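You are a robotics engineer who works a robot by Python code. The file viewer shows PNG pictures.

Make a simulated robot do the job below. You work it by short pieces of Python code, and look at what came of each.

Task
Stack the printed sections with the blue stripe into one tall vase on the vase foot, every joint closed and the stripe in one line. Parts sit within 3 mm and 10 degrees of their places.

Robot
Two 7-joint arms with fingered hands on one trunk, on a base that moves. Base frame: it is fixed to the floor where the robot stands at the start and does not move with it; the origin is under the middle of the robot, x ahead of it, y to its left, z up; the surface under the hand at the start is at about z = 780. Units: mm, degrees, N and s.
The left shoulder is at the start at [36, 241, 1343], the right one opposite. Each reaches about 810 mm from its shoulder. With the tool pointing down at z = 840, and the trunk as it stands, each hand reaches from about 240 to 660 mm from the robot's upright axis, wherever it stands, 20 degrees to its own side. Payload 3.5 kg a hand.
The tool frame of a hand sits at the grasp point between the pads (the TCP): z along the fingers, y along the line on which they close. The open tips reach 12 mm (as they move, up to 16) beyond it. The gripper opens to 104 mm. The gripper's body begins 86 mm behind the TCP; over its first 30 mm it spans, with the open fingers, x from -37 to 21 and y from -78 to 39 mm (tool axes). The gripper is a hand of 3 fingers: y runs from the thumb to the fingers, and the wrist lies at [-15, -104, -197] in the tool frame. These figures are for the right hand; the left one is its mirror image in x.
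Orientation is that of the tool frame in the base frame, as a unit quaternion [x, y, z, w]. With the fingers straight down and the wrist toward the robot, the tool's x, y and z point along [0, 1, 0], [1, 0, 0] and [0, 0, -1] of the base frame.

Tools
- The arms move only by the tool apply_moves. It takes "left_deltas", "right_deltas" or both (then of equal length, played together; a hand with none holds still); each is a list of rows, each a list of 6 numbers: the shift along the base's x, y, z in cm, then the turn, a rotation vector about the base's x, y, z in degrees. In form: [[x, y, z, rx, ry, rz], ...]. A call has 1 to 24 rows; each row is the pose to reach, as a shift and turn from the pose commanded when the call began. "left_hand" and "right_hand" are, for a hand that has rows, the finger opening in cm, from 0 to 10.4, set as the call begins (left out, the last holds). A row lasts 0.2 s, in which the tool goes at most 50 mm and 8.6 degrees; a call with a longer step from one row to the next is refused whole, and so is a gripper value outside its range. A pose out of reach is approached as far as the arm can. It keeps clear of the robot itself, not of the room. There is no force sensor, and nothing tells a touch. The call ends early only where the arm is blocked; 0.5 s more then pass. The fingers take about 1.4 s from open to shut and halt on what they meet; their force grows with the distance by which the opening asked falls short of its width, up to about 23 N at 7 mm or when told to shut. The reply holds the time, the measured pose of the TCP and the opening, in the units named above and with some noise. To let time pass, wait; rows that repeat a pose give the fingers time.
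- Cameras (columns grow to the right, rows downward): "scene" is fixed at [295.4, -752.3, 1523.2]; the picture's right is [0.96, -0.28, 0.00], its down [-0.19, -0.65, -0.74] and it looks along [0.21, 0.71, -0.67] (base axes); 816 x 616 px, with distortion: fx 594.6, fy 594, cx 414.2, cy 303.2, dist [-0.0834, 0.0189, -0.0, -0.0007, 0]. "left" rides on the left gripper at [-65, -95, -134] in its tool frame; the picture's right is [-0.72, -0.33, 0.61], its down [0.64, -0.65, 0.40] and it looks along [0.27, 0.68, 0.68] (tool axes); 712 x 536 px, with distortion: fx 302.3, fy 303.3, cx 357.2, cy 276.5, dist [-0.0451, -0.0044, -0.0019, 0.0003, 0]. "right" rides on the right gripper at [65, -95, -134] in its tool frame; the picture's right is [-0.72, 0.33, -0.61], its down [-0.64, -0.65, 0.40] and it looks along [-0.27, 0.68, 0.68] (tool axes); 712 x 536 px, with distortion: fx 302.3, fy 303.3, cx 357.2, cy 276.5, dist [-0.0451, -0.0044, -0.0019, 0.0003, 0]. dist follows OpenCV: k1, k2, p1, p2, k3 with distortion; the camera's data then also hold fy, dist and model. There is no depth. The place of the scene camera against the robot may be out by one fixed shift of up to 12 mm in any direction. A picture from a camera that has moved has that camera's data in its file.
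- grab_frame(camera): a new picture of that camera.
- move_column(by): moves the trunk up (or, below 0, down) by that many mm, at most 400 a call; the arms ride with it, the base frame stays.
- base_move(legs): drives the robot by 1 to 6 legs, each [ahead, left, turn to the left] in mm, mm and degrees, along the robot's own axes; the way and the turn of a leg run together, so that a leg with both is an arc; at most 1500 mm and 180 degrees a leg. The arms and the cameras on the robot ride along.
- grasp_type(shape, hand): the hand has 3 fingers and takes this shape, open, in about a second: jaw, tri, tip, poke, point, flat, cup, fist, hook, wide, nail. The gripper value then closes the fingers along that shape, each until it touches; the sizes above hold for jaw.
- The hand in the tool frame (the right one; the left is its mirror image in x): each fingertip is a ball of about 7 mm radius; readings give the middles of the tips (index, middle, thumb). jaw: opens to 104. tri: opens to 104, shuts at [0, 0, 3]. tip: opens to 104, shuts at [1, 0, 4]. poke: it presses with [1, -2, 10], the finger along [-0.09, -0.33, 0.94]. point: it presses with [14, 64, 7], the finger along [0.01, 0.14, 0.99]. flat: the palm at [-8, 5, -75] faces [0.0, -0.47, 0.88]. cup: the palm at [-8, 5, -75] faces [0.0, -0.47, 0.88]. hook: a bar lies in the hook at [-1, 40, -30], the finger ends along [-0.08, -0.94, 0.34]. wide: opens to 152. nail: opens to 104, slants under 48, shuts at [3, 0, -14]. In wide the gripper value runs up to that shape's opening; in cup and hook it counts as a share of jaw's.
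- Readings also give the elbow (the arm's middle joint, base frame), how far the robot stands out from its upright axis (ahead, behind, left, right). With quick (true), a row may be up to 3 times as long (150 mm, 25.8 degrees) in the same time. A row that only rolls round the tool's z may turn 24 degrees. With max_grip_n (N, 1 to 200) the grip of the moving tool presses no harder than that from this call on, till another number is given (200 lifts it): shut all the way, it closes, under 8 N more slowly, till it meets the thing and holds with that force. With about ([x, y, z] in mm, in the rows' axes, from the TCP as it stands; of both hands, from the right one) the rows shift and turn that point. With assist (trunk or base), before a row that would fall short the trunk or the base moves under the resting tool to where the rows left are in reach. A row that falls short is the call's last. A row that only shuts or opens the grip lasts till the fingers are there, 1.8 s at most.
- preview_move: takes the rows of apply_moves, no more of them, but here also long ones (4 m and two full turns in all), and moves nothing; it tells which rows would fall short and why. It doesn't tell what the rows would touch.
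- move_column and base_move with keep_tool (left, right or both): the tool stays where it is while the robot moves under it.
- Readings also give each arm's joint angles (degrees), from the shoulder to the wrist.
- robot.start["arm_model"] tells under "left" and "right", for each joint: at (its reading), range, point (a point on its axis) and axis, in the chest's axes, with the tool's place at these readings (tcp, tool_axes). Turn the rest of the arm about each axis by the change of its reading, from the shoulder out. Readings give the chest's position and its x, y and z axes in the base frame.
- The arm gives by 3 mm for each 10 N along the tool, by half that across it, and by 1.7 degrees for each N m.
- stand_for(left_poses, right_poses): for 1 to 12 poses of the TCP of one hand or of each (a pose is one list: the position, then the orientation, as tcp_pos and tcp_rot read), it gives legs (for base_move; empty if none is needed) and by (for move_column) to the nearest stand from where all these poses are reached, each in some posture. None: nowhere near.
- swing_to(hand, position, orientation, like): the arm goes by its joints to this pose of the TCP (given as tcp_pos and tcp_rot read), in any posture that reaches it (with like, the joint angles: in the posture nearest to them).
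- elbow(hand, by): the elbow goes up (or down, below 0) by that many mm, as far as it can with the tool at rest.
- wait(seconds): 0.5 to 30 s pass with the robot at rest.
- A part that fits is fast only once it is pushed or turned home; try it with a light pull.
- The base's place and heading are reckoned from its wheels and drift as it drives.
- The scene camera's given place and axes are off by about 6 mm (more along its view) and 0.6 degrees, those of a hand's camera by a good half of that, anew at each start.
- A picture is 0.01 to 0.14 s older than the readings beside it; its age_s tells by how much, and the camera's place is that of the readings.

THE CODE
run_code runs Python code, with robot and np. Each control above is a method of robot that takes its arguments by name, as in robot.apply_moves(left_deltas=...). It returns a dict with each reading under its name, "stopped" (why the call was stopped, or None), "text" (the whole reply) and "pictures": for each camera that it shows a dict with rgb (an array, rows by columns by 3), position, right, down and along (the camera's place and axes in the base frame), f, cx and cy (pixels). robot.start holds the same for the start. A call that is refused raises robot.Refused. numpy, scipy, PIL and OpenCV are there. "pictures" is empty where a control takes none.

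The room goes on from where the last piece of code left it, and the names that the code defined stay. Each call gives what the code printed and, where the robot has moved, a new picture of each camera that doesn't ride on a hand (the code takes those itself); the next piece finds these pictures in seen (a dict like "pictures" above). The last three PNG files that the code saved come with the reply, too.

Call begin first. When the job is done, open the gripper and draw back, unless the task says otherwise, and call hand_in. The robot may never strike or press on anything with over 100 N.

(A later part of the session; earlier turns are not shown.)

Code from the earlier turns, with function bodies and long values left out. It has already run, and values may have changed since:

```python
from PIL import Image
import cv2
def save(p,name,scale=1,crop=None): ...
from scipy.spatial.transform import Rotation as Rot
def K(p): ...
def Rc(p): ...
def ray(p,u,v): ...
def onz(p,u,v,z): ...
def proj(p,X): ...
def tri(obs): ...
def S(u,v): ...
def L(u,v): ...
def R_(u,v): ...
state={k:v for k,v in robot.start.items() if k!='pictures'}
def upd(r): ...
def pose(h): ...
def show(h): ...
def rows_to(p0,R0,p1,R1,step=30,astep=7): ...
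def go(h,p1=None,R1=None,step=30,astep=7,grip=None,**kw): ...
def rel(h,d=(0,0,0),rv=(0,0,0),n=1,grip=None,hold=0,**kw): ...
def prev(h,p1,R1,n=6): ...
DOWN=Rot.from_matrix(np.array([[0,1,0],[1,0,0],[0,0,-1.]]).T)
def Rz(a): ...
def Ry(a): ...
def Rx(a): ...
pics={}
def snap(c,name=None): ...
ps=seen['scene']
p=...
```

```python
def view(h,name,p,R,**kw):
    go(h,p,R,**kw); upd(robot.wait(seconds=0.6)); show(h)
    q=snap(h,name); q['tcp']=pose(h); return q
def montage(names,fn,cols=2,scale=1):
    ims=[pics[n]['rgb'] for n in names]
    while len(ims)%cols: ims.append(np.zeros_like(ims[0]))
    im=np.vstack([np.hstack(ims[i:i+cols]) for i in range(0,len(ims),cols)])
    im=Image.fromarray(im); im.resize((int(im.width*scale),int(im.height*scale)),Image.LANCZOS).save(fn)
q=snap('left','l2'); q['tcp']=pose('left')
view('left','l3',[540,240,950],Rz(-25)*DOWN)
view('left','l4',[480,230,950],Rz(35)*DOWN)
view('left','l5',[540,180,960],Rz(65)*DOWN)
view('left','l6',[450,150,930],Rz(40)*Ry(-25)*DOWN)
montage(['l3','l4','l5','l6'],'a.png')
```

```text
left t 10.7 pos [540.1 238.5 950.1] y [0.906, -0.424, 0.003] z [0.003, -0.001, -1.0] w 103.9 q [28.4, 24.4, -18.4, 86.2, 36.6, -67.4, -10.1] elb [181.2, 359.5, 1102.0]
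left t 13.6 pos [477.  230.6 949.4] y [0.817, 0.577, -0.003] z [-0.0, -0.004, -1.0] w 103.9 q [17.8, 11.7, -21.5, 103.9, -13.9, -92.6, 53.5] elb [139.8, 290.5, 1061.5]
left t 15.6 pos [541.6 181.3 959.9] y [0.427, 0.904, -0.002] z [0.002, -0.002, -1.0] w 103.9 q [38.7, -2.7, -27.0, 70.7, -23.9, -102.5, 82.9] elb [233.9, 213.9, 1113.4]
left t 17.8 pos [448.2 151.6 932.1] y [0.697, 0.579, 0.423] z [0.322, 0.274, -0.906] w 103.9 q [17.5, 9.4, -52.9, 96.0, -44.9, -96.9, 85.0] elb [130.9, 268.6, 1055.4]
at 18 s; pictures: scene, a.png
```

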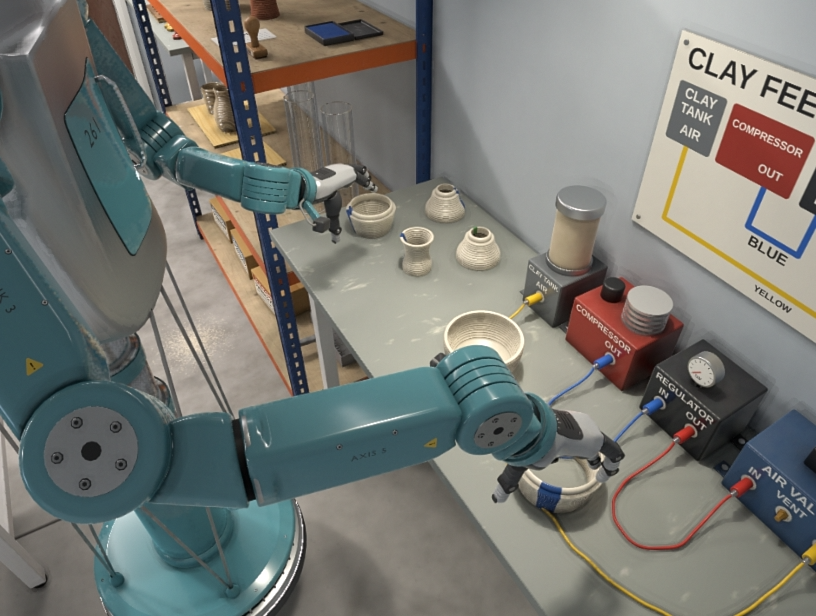

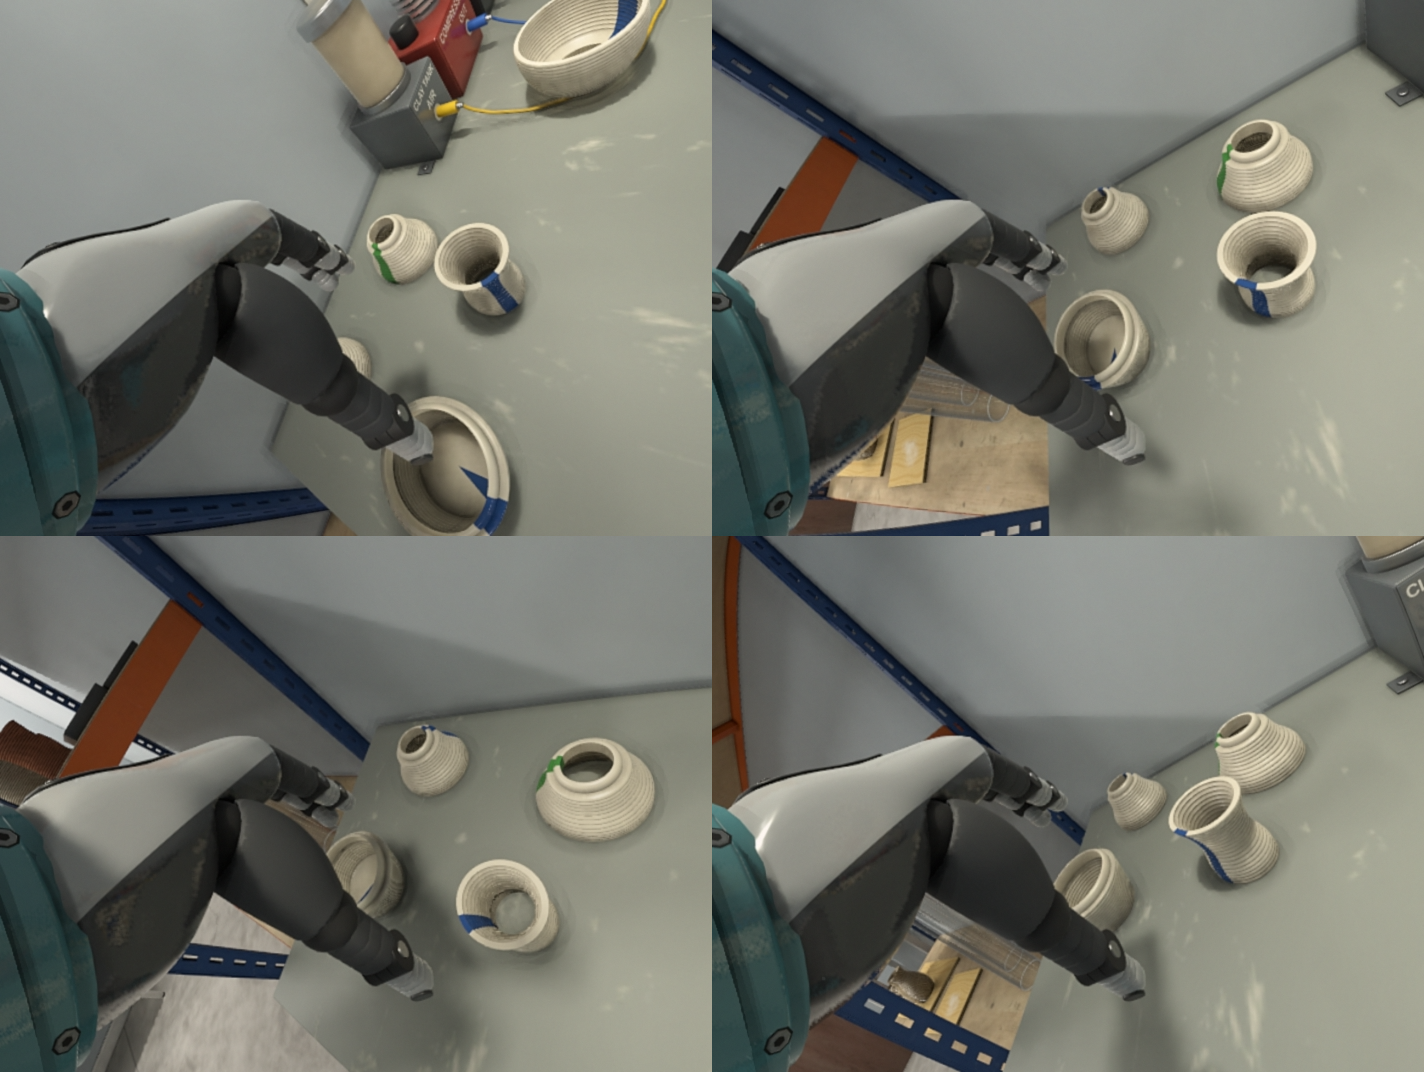

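```python
view('left','l7',[440,200,870],Rz(50)*Ry(-50)*DOWN)
save(pics['l7'],'a.png',3.5,(300,150,700,450))
view('left','l8',[460,40,870],Rz(0)*Ry(-50)*DOWN)
save(pics['l8'],'b.png',3.5,(300,0,712,400))
```

```text
left t 19.9 pos [438.3 198.3 868.9] y [0.41, 0.497, 0.765] z [0.491, 0.586, -0.644] w 103.9 q [18.0, 1.6, -58.9, 58.0, -67.1, -99.3, 115.4] elb [127.3, 225.5, 1055.4]
left t 22.4 pos [461.7  38.  868.3] y [0.642, -0.001, 0.767] z [0.767, -0.001, -0.642] w 103.9 q [22.0, 10.8, -78.8, 68.7, -73.6, -68.4, 116.6] elb [142.6, 271.6, 1062.2]
at 22 s; pictures: scene, a.png, b.png
```

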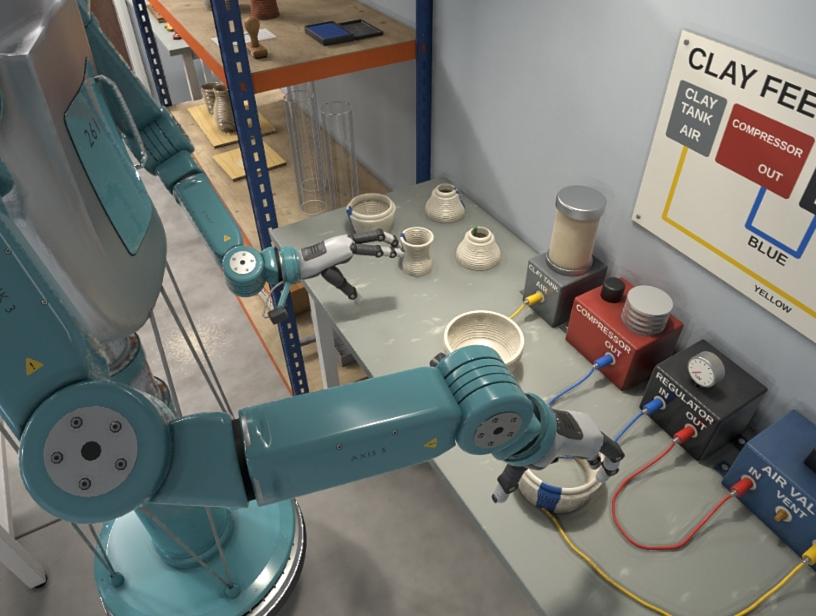

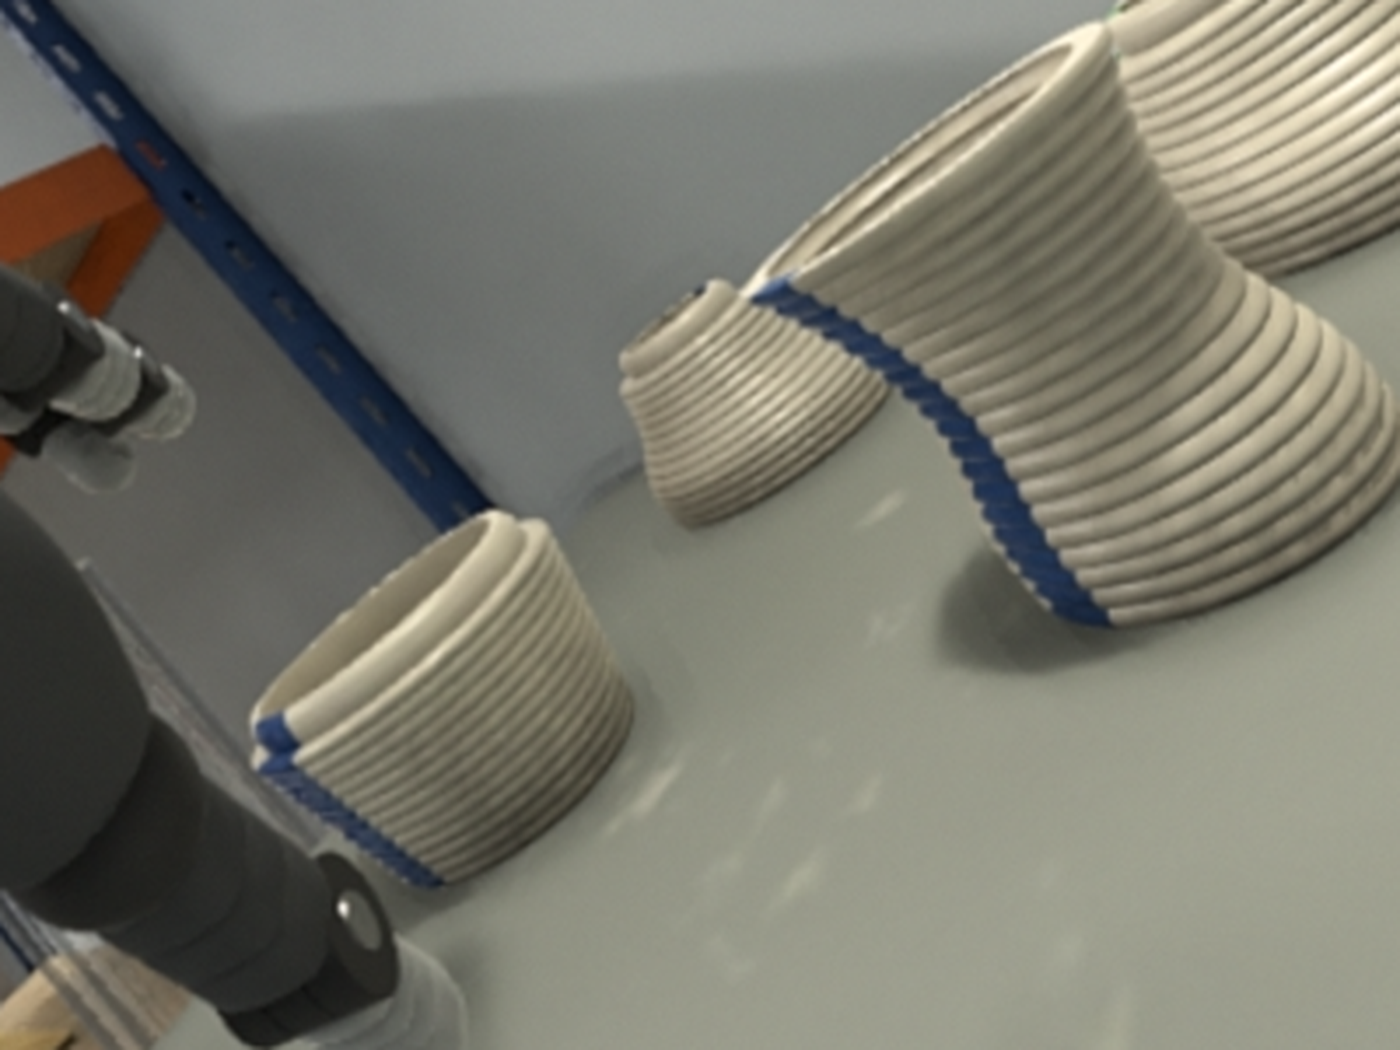

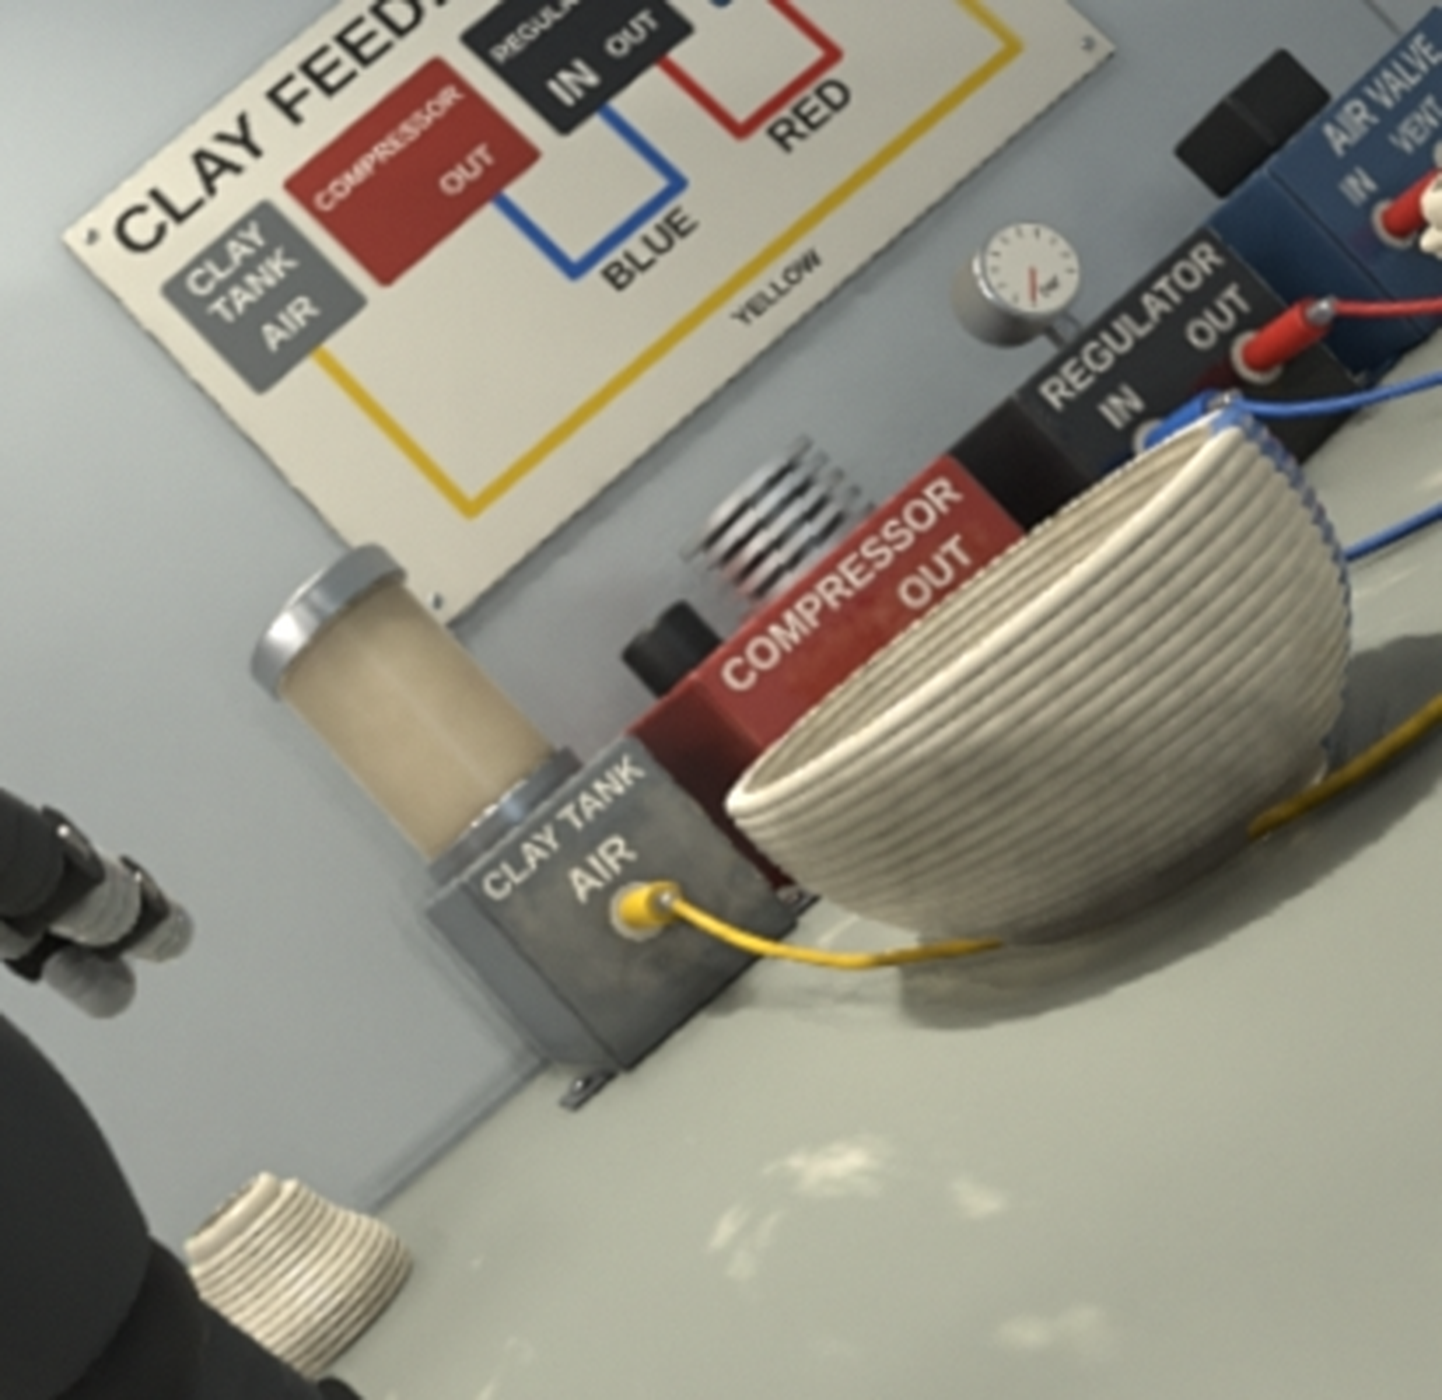

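```python
def warp(p,O,U,V,w,h,s=4):
    # O centre; U right, V up (unit), size w,h in mm, s px/mm
    a=(np.arange(int(w*s))+0.5)/s-w/2; b=h/2-(np.arange(int(h*s))+0.5)/s
    A,B=np.meshgrid(a,b); X=np.array(O,float)+A[...,None]*np.array(U,float)+B[...,None]*np.array(V,float)
    Y=(X.reshape(-1,3)-np.array(p['position']))@Rc(p).T
    x=Y[:,0]/Y[:,2];y=Y[:,1]/Y[:,2];r2=x*x+y*y;k1,k2,p1,p2,k3=p['dist']
    f=1+k1*r2+k2*r2*r2+k3*r2**3
    u=(x*f+2*p1*x*y+p2*(r2+2*x*x))*p['f']+p['cx']; v=(y*f+p1*(r2+2*y*y)+2*p2*x*y)*p.get('fy',p['f'])+p['cy']
    bad=(Y[:,2]<=0)|(r2>4); u[bad]=-10;v[bad]=-10
    return cv2.remap(p['rgb'],u.reshape(A.shape).astype('f4'),v.reshape(A.shape).astype('f4'),cv2.INTER_CUBIC)
def grid(im,w,h,s,step=10,lab='',v0=0):
    im=im.copy(); ov=im.copy()
    for a in np.arange(-(w/2//step)*step,w/2+.1,step):
        x=int((a+w/2)*s); cv2.line(ov,(x,0),(x,im.shape[0]),(255,0,0) if a==0 else (255,255,0),1)
        if a%20==0: cv2.putText(im,str(int(a)),(x+1,im.shape[0]-3),0,0.35,(255,0,0),1); cv2.putText(ov,str(int(a)),(x+1,im.shape[0]-3),0,0.35,(255,0,0),1)
    for b in np.arange(-(h/2//step)*step,h/2+.1,step):
        y=int((h/2-b)*s); cv2.line(ov,(0,y),(im.shape[1],y),(255,0,0) if b==0 else (255,255,0),1)
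        if b%20==0: cv2.putText(im,str(int(b+v0)),(1,y-1),0,0.35,(255,0,0),1); cv2.putText(ov,str(int(b+v0)),(1,y-1),0,0.35,(255,0,0),1)
    im=cv2.addWeighted(im,0.65,ov,0.35,0); cv2.putText(im,lab,(30,14),0,0.5,(255,0,255),1); return im
def ortho(p,c,w=100,s=4,lab=''):  # up = +x, right = -y
    return grid(warp(p,c,[0,-1,0],[1,0,0],w,w,s),w,w,s,lab=lab)
def side(p,c,w=140,h=100,s=5,lab=''):
    d=np.array(c,float)-p['position']; d[2]=0; d/=np.linalg.norm(d)
    return grid(warp(p,c,[d[1],-d[0],0],[0,0,1],w,h,s),w,h,s,lab=lab,v0=c[2])
def tile(ims,fn,cols=3):
    H=max(i.shape[0] for i in ims);W=max(i.shape[1] for i in ims)
    ims=[np.pad(i,((0,H-i.shape[0]),(0,W-i.shape[1]),(0,0))) for i in ims]
    while len(ims)%cols: ims.append(np.zeros_like(ims[0]))
    Image.fromarray(np.vstack([np.hstack(ims[i:i+cols]) for i in range(0,len(ims),cols)])).save(fn)
tile([ortho(pics[n],[563,143,853],100,4,n) for n in ['l0','l1','l2','l3','l4','l5','l6','r0','s1']],'a.png')
tile([side(pics['l7'],[563,143,820]),side(pics['l7'],[505,302,820]),side(pics['l7'],[680,315,820]),side(pics['l8'],[589,-138,820])],'b.png',2)
```

```text
at 22 s; pictures: a.png, b.png
```

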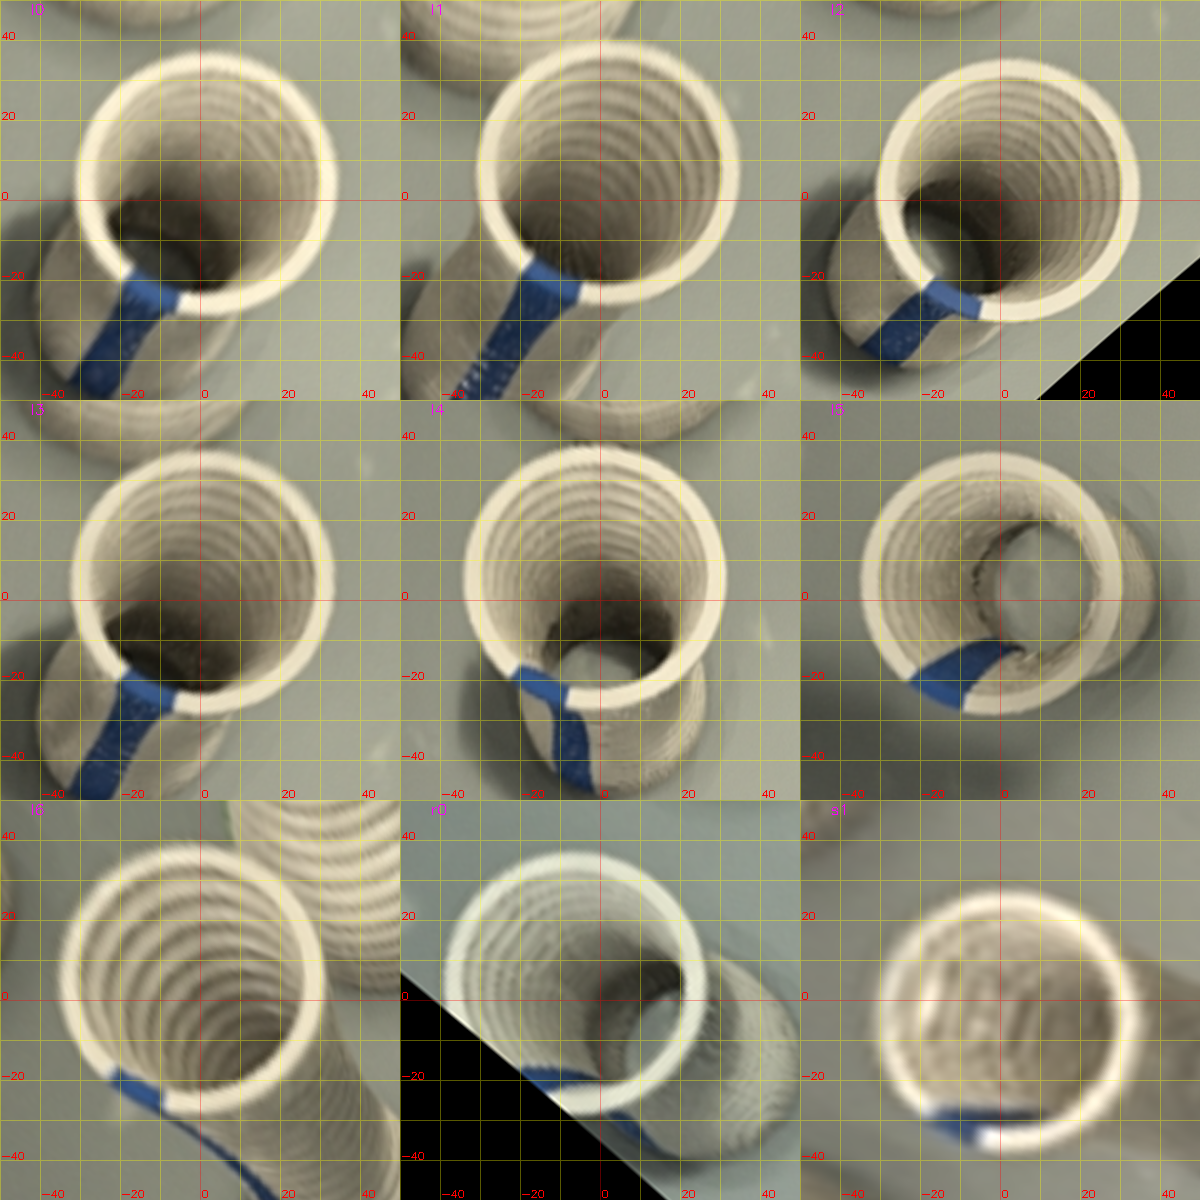

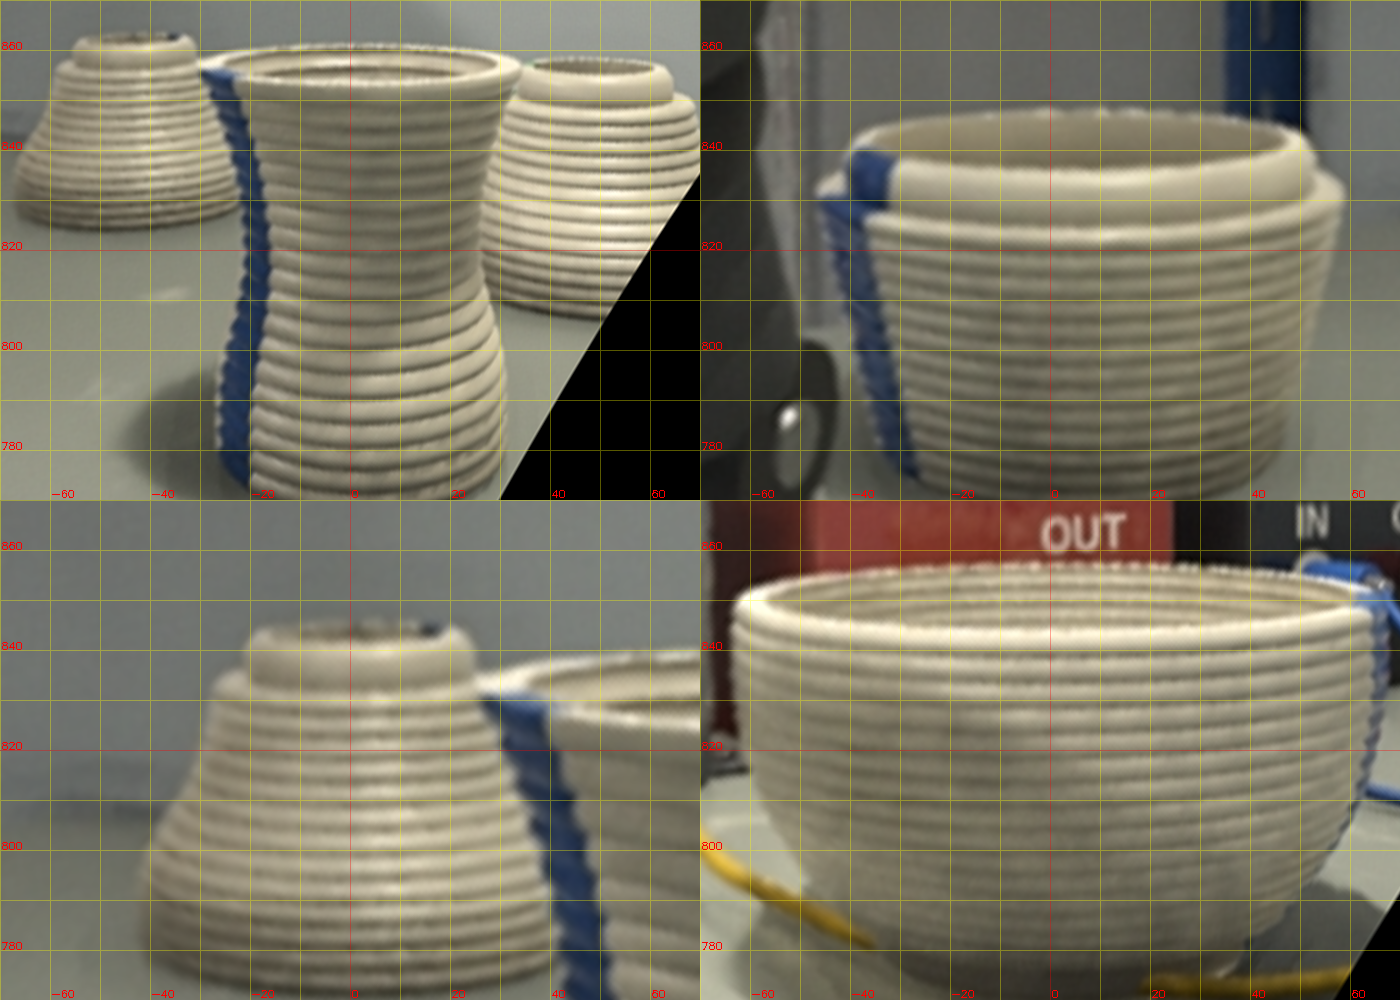

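```python
view('left','l9',[520,20,960],Rz(0)*DOWN)
view('left','l10',[560,60,960],Rz(-40)*DOWN)
view('left','l11',[520,290,930],Rz(25)*DOWN)
view('left','l12',[470,300,1040],Rz(10)*DOWN)
q=snap('right','r2'); q['tcp']=pose('right')
view('right','r3',[560,-400,960],Rz(40)*DOWN)
view('right','r4',[560,-230,960],Rz(-45)*DOWN)
view('right','r5',[560,-150,980],Rz(45)*DOWN)
view('right','r6',[540,-20,950],Rz(15)*DOWN)
view('right','r7',[500,-300,880],Rz(-15)*Ry(-45)*DOWN)
montage(['l9','l10','l11','l12'],'a.png')
montage(['r3','r4','r5','r6','r7'],'b.png')
```

```text
left t 25.1 pos [520.3  21.8 962.1] y [1.0, 0.0, 0.003] z [0.003, 0.0, -1.0] w 103.9 q [43.5, 7.5, -56.7, 84.1, 7.4, -80.0, 55.4] elb [246.5, 256.3, 1125.5]
left t 27.3 pos [561.3  61.4 959.3] y [0.768, -0.641, -0.001] z [0.001, 0.003, -1.0] w 103.9 q [51.6, 17.7, -56.8, 72.3, 46.3, -55.8, 2.5] elb [269.1, 310.8, 1164.8]
left t 30.3 pos [520.2 289.8 927.8] y [0.906, 0.424, 0.0] z [0.002, -0.004, -1.0] w 103.9 q [31.3, 36.1, -42.0, 93.3, 12.3, -74.9, 63.8] elb [176.3, 402.6, 1131.6]
left t 32.3 pos [ 467.6  296.7 1037.8] y [0.986, 0.168, -0.001] z [-0.002, 0.007, -1.0] w 103.9 q [31.9, 52.6, -35.9, 117.8, 31.2, -81.9, 53.0] elb [152.9, 468.8, 1185.4]
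right t 34.5 pos [ 562.4 -401.2  962.5] y [0.768, 0.641, 0.003] z [0.003, 0.001, -1.0] w 103.4 q [46.5, 40.5, -29.1, 51.9, 77.3, -63.4, -53.7] elb [217.4, -427.8, 1187.2]
right t 38.7 pos [ 562.1 -230.7  956.6] y [0.709, -0.705, -0.005] z [-0.0, 0.006, -1.0] w 103.4 q [39.4, 13.6, -35.0, 78.0, -4.6, -91.3, 71.1] elb [234.7, -297.7, 1119.0]
right t 42.4 pos [ 558.7 -147.6  980.7] y [0.706, 0.708, 0.003] z [0.004, 0.0, -1.0] w 103.4 q [47.3, 26.4, -44.2, 77.0, 55.9, -61.8, -16.1] elb [245.9, -356.2, 1159.9]
right t 44.4 pos [541.4 -17.  948.6] y [0.966, 0.258, -0.001] z [-0.002, 0.001, -1.0] w 103.4 q [42.7, 6.1, -50.5, 76.6, 13.9, -68.2, 34.3] elb [245.3, -251.6, 1122.2]
right t 47.3 pos [ 500.4 -303.9  883.9] y [0.683, -0.182, 0.708] z [0.684, -0.18, -0.707] w 103.5 q [1.9, 26.9, -31.3, 84.2, -76.3, -41.3, 110.3] elb [57.0, -365.4, 1068.0]
at 47 s; pictures: scene, a.png, b.png
```

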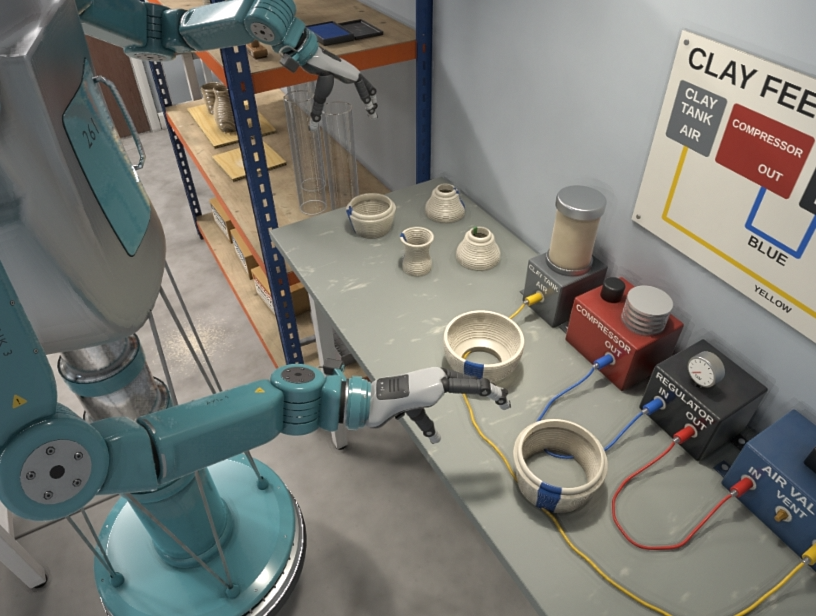

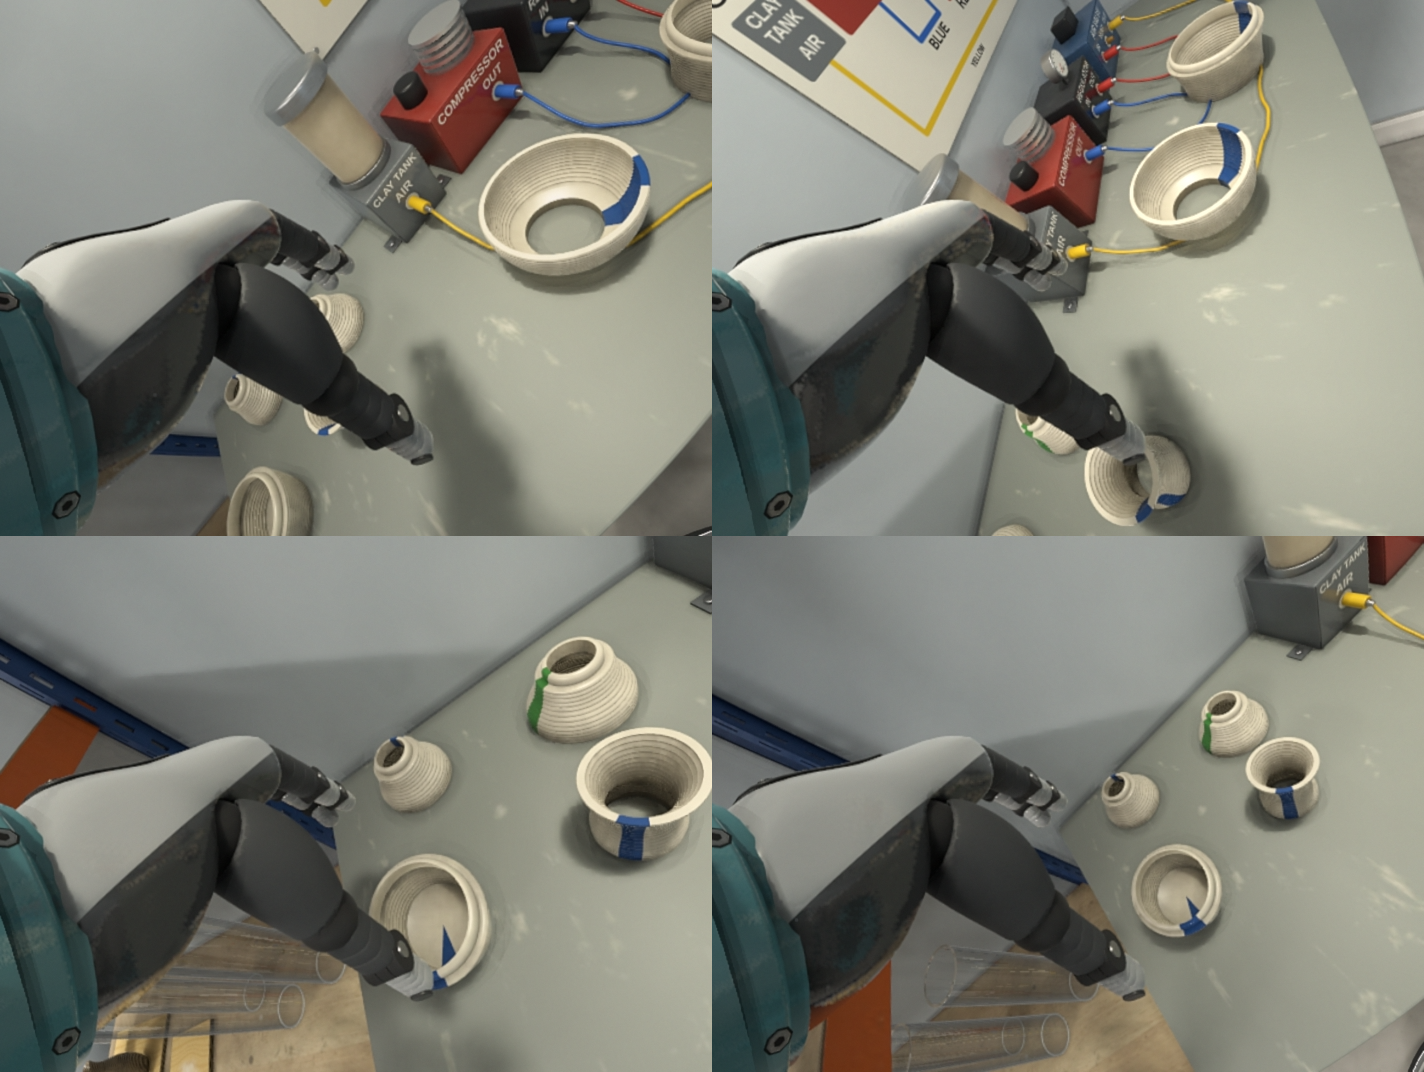

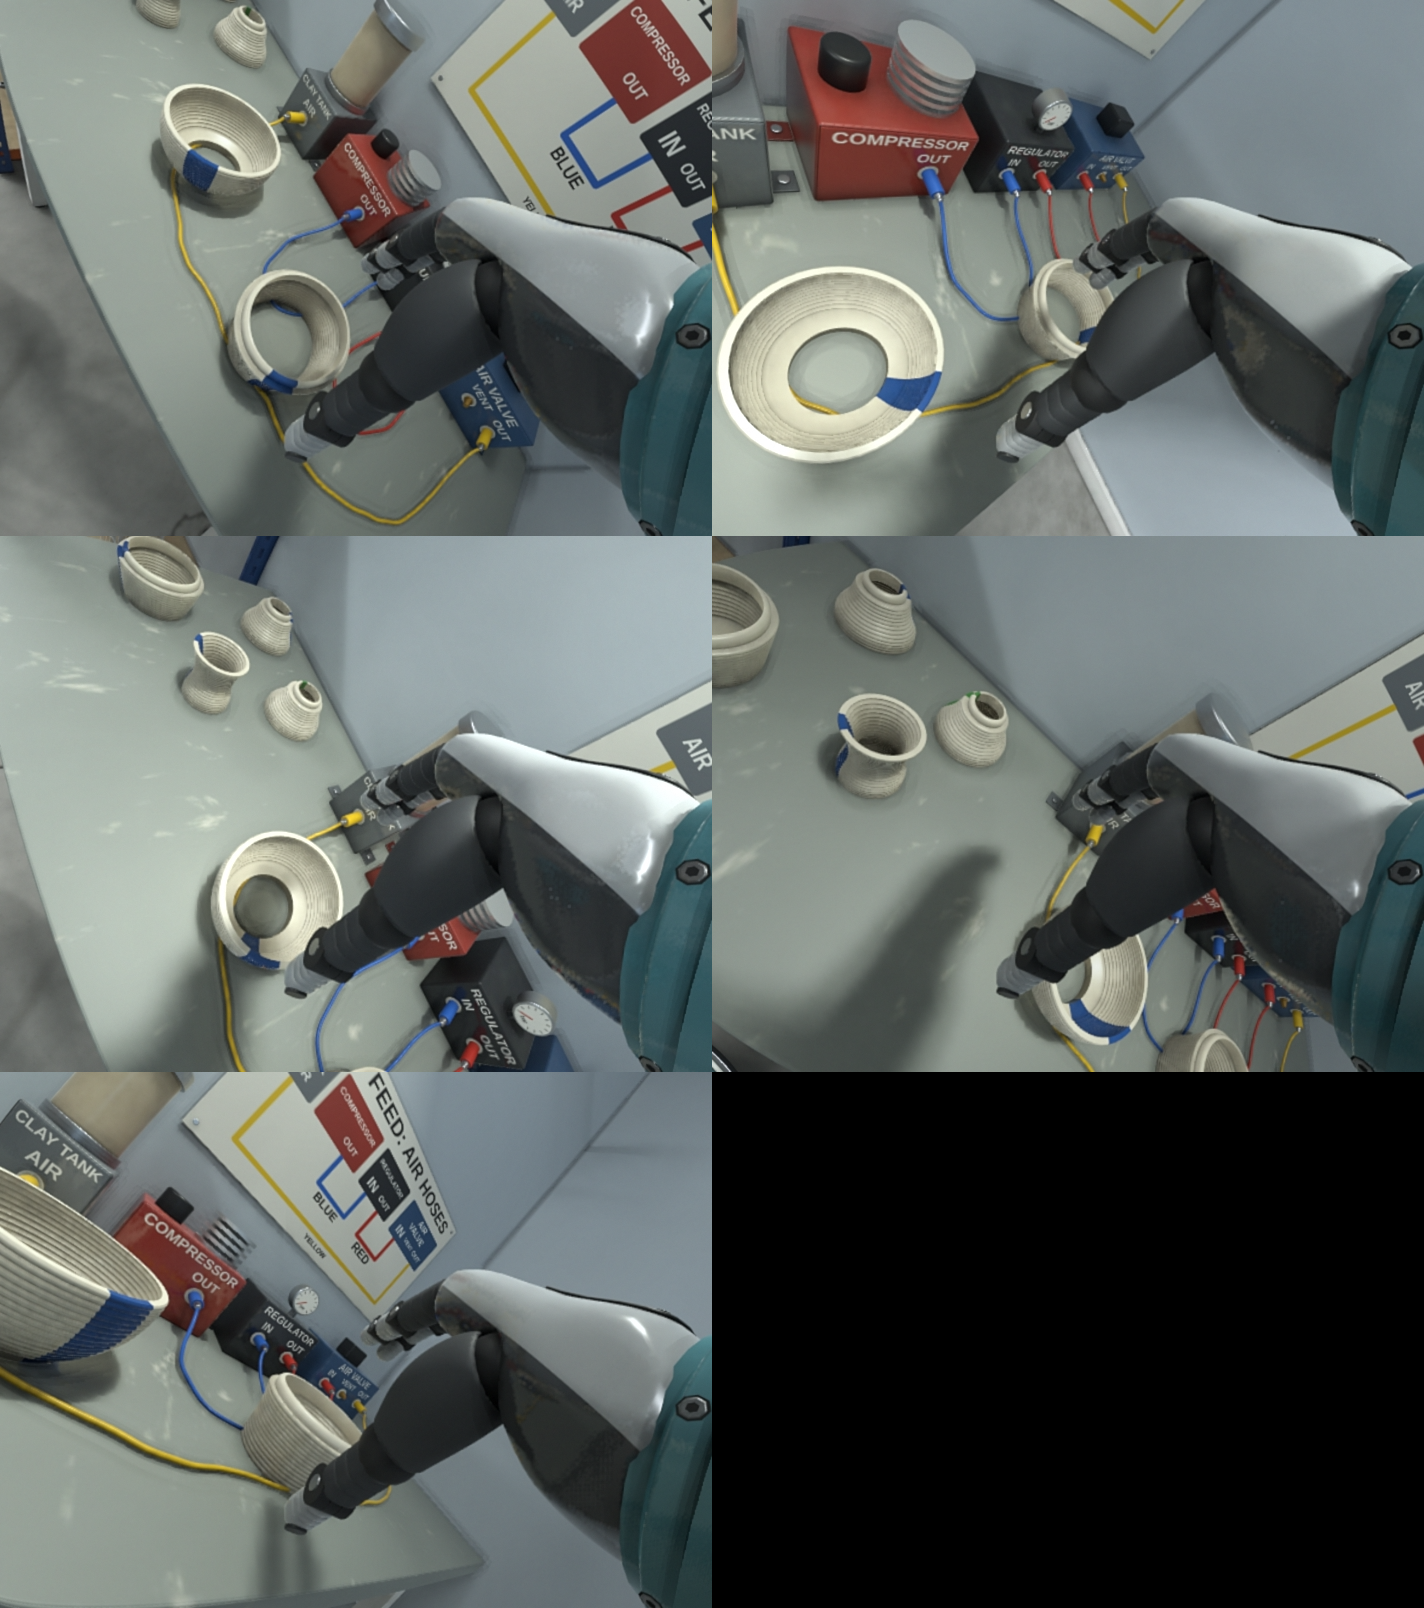

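```python
upd(robot.elbow(hand='left',by=-100)); show('left')
tile([cv2.resize(pics['l4']['rgb'][436:536,100:400],None,fx=4,fy=4,interpolation=cv2.INTER_CUBIC),
      cv2.resize(pics['l5']['rgb'][380:480,100:400],None,fx=4,fy=4,interpolation=cv2.INTER_CUBIC),
      cv2.resize(pics['l6']['rgb'][436:536,100:400],None,fx=4,fy=4,interpolation=cv2.INTER_CUBIC)],'a.png',1)
def hline(p,u,v):
    d=ray(p,u,v); return np.array(p['position'][:2]), d[:2]/np.linalg.norm(d[:2])
def isect(ls):
    A=np.zeros((2,2));b=np.zeros(2)
    for o,d in ls:
        M=np.eye(2)-np.outer(d,d);A+=M;b+=M@o
    return np.linalg.solve(A,b)
print('edge +x',isect([hline(pics['l4'],300,510),hline(pics['l5'],250,413),hline(pics['l6'],250,485),hline(pics['s1'],260,150)]))
print('edge -x',isect([hline(pics['l5'],250,440),hline(pics['l6'],230,520),hline(pics['s1'],241,150)]))
for n,u,v in [('l4',300,510),('l5',250,413),('l6',250,485),('s1',260,150),('l5',250,440),('l6',230,520),('s1',241,150)]: print(n,hline(pics[n],u,v))
```

```text
left t 48.7 pos [ 470.3  300.4 1038.4] y [0.985, 0.173, 0.0] z [-0.0, 0.006, -1.0] w 103.9 q [18.7, 25.4, -6.7, 117.6, 15.1, -94.4, 24.5] elb [142.7, 365.0, 1086.8]
edge +x [305.66 459.67]
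edge -x [265.08 447.51]
l4 (array([437.5, 124.4]), array([-0.36,  0.93]))
l5 (array([559.3,  67.8]), array([-0.55,  0.84]))
l6 (array([378.5,   7.2]), array([-0.14,  0.99]))
s1 (array([ 295.4, -752.3]), array([0., 1.]))
l5 (array([559.3,  67.8]), array([-0.62,  0.79]))
l6 (array([378.5,   7.2]), array([-0.23,  0.97]))
s1 (array([ 295.4, -752.3]), array([-0.03,  1.  ]))
at 49 s; pictures: scene, a.png
```

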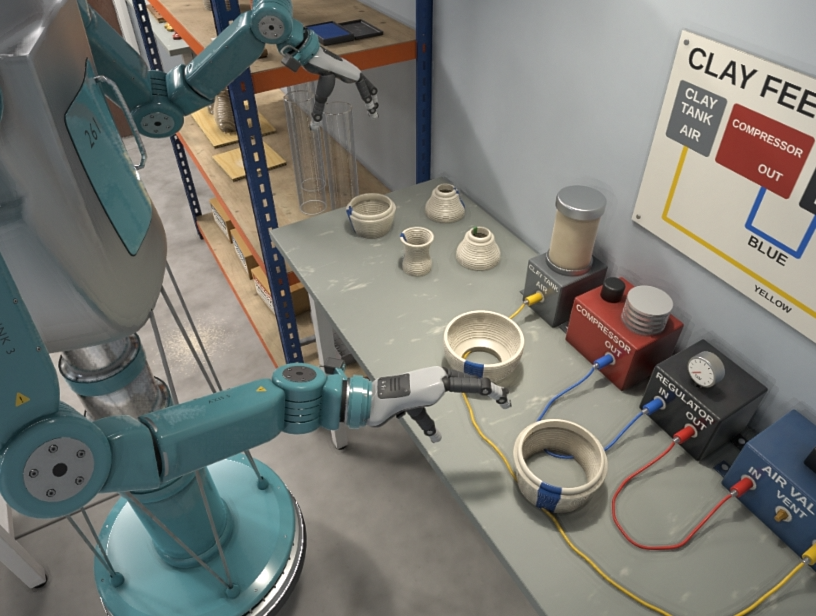

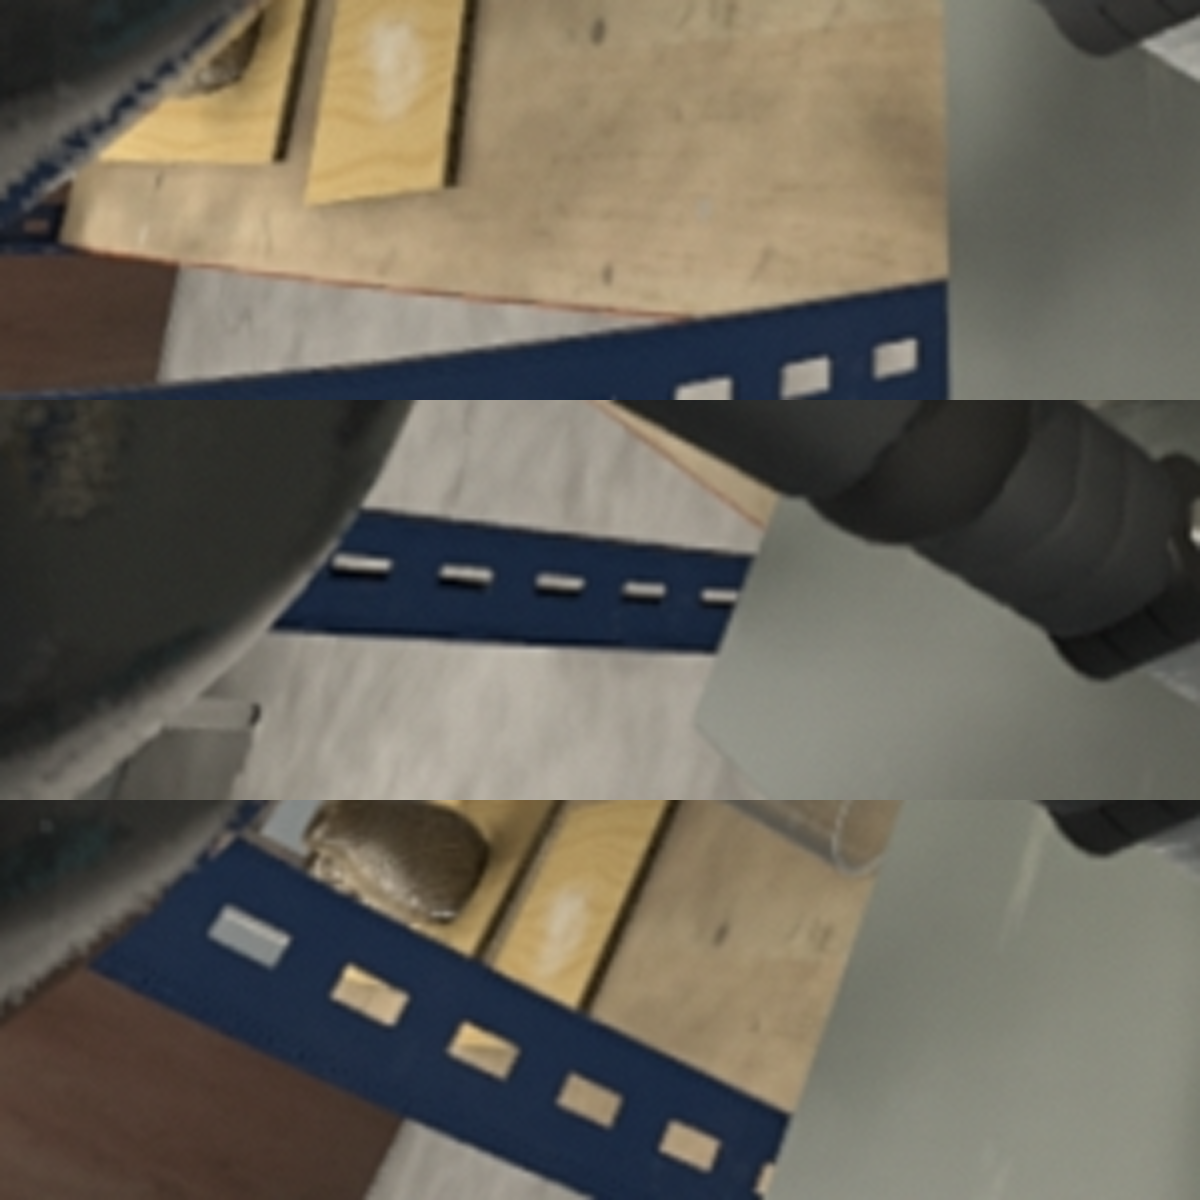

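```python
from scipy.ndimage import map_coordinates, gaussian_filter
def camkind(n): return {'l':'left','r':'right','s':'scene'}[n[0]]
def corr(p,c):
    # c: rotvec (deg, camera axes) 3, shift (camera axes) 3
    q=dict(p); R=Rc(p); R2=Rot.from_rotvec(c[:3],degrees=True).as_matrix().T@R
    q['right'],q['down'],q['along']=R2; q['position']=np.array(p['position'])+R.T@np.array(c[3:6]); return q
def rays(p,uv):
    x=cv2.undistortPointsIter(np.array(uv,float).reshape(-1,1,2),K(p),np.array(p['dist'],float),None,None,(3,50,1e-9))[:,0]
    d=np.c_[x,np.ones(len(x))]@Rc(p); return d/np.linalg.norm(d,axis=1)[:,None]
def onzs(p,uv,z):
    d=rays(p,uv); o=np.array(p['position']); return o+d*((z-o[2])/d[:,2])[:,None]
def gray(p):
    if 'g' not in p: p['g']=gaussian_filter(p['rgb'].astype(float).mean(2),0.5)
    return p['g']
def sample(p,X):
    uv=proj(p,X.reshape(-1,3)); g=map_coordinates(gray(p),[uv[:,1],uv[:,0]],order=1,cval=np.nan)
    return g.reshape(X.shape[:-1])
TH=np.radians(np.arange(0,360,4.))
def circ(c,r,th=TH): return np.stack([c[0]+r*np.cos(th),c[1]+r*np.sin(th),c[2]+0*th],-1)
def findring(p,c,ri,ro,srch=10):
    # bright flat rim between ri and ro: search centre
    best=None
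    c=np.array(c,float)
    for st,n in [(1.5,int(srch/1.5)),(0.4,4)]:
        cs=np.array([[c[0]+i*st,c[1]+j*st,c[2]] for i in range(-n,n+1) for j in range(-n,n+1)])
        f=lambda r: sample(p,np.array([circ(k,r) for k in cs]))
        sc=np.nansum(np.clip(2*f((ri+ro)/2)-f(ri-1.5)-f(ro+1.5),-60,80),1)
        c=cs[np.argmax(sc)]
    return c
def edges(p,c,r,sign,win=1.8,thr=6):
    rs=np.arange(-win,win+.01,0.1); X=np.array([circ(c,r+a) for a in rs]); g=sample(p,X)
    d=sign*np.gradient(gaussian_filter(g,(2,0)),0.1,axis=0); d=np.nan_to_num(d); k=d.argmax(0)
    ok=(k>1)&(k<len(rs)-2)&(d.max(0)>thr)
    return proj(p,X[k,np.arange(len(TH))])[ok] if ok.any() else np.zeros((0,2))
circles={'neck':([567,144,856],27.5,32.5,['l0','l1','l2','l3','l4','l5','l6','l11','l12','r0','r5','r6','s1']),
         'bowl':([591,-139,850],59.5,65,['l9','l10','r0','r1','r3','r4','r5','s0'])}
E=[];ims=[]
for k,(c,ri,ro,ns) in circles.items():
    for n in ns:
        p=pics[n]; cc=findring(p,c,ri,ro,14)
        eo=edges(p,cc,ro,-1); ei=edges(p,cc,ri,1)
        E.append((k,n,0,ei));E.append((k,n,1,eo)); print(k,n,cc,len(ei),len(eo))
```

```text
neck l0 [565.5 141.4 856. ] 90 90
neck l1 [567.8 143.3 856. ] 90 90
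neck l2 [565.1 141.7 856. ] 90 90
neck l3 [565.5 142.1 856. ] 90 90
neck l4 [568.5 143.6 856. ] 88 87
neck l5 [567.4 144.7 856. ] 89 84
neck l6 [565.9 141.7 856. ] 90 88
neck l11 [568.5 143.7 856. ] 84 83
neck l12 [565.5 141.8 856. ] 90 90
neck r0 [566.6 146.6 856. ] 82 72
neck r5 [567.  148.5 856. ] 88 86
neck r6 [565.1 149.3 856. ] 86 84
neck s1 [556.9 137.3 856. ] 80 85
bowl l9 [ 591.8 -139.8  850. ] 90 84
bowl l10 [ 589.8 -142.4  850. ] 89 83
bowl r0 [ 590.6 -139.   850. ] 76 81
bowl r1 [ 594.  -136.4  850. ] 84 90
bowl r3 [ 591.4 -136.   850. ] 83 90
bowl r4 [ 592.9 -137.9  850. ] 90 85
bowl r5 [ 591.  -140.9  850. ] 63 70
bowl s0 [ 585.  -146.1  850. ] 76 76
at 49 s; pictures: none, as the robot has not moved
```

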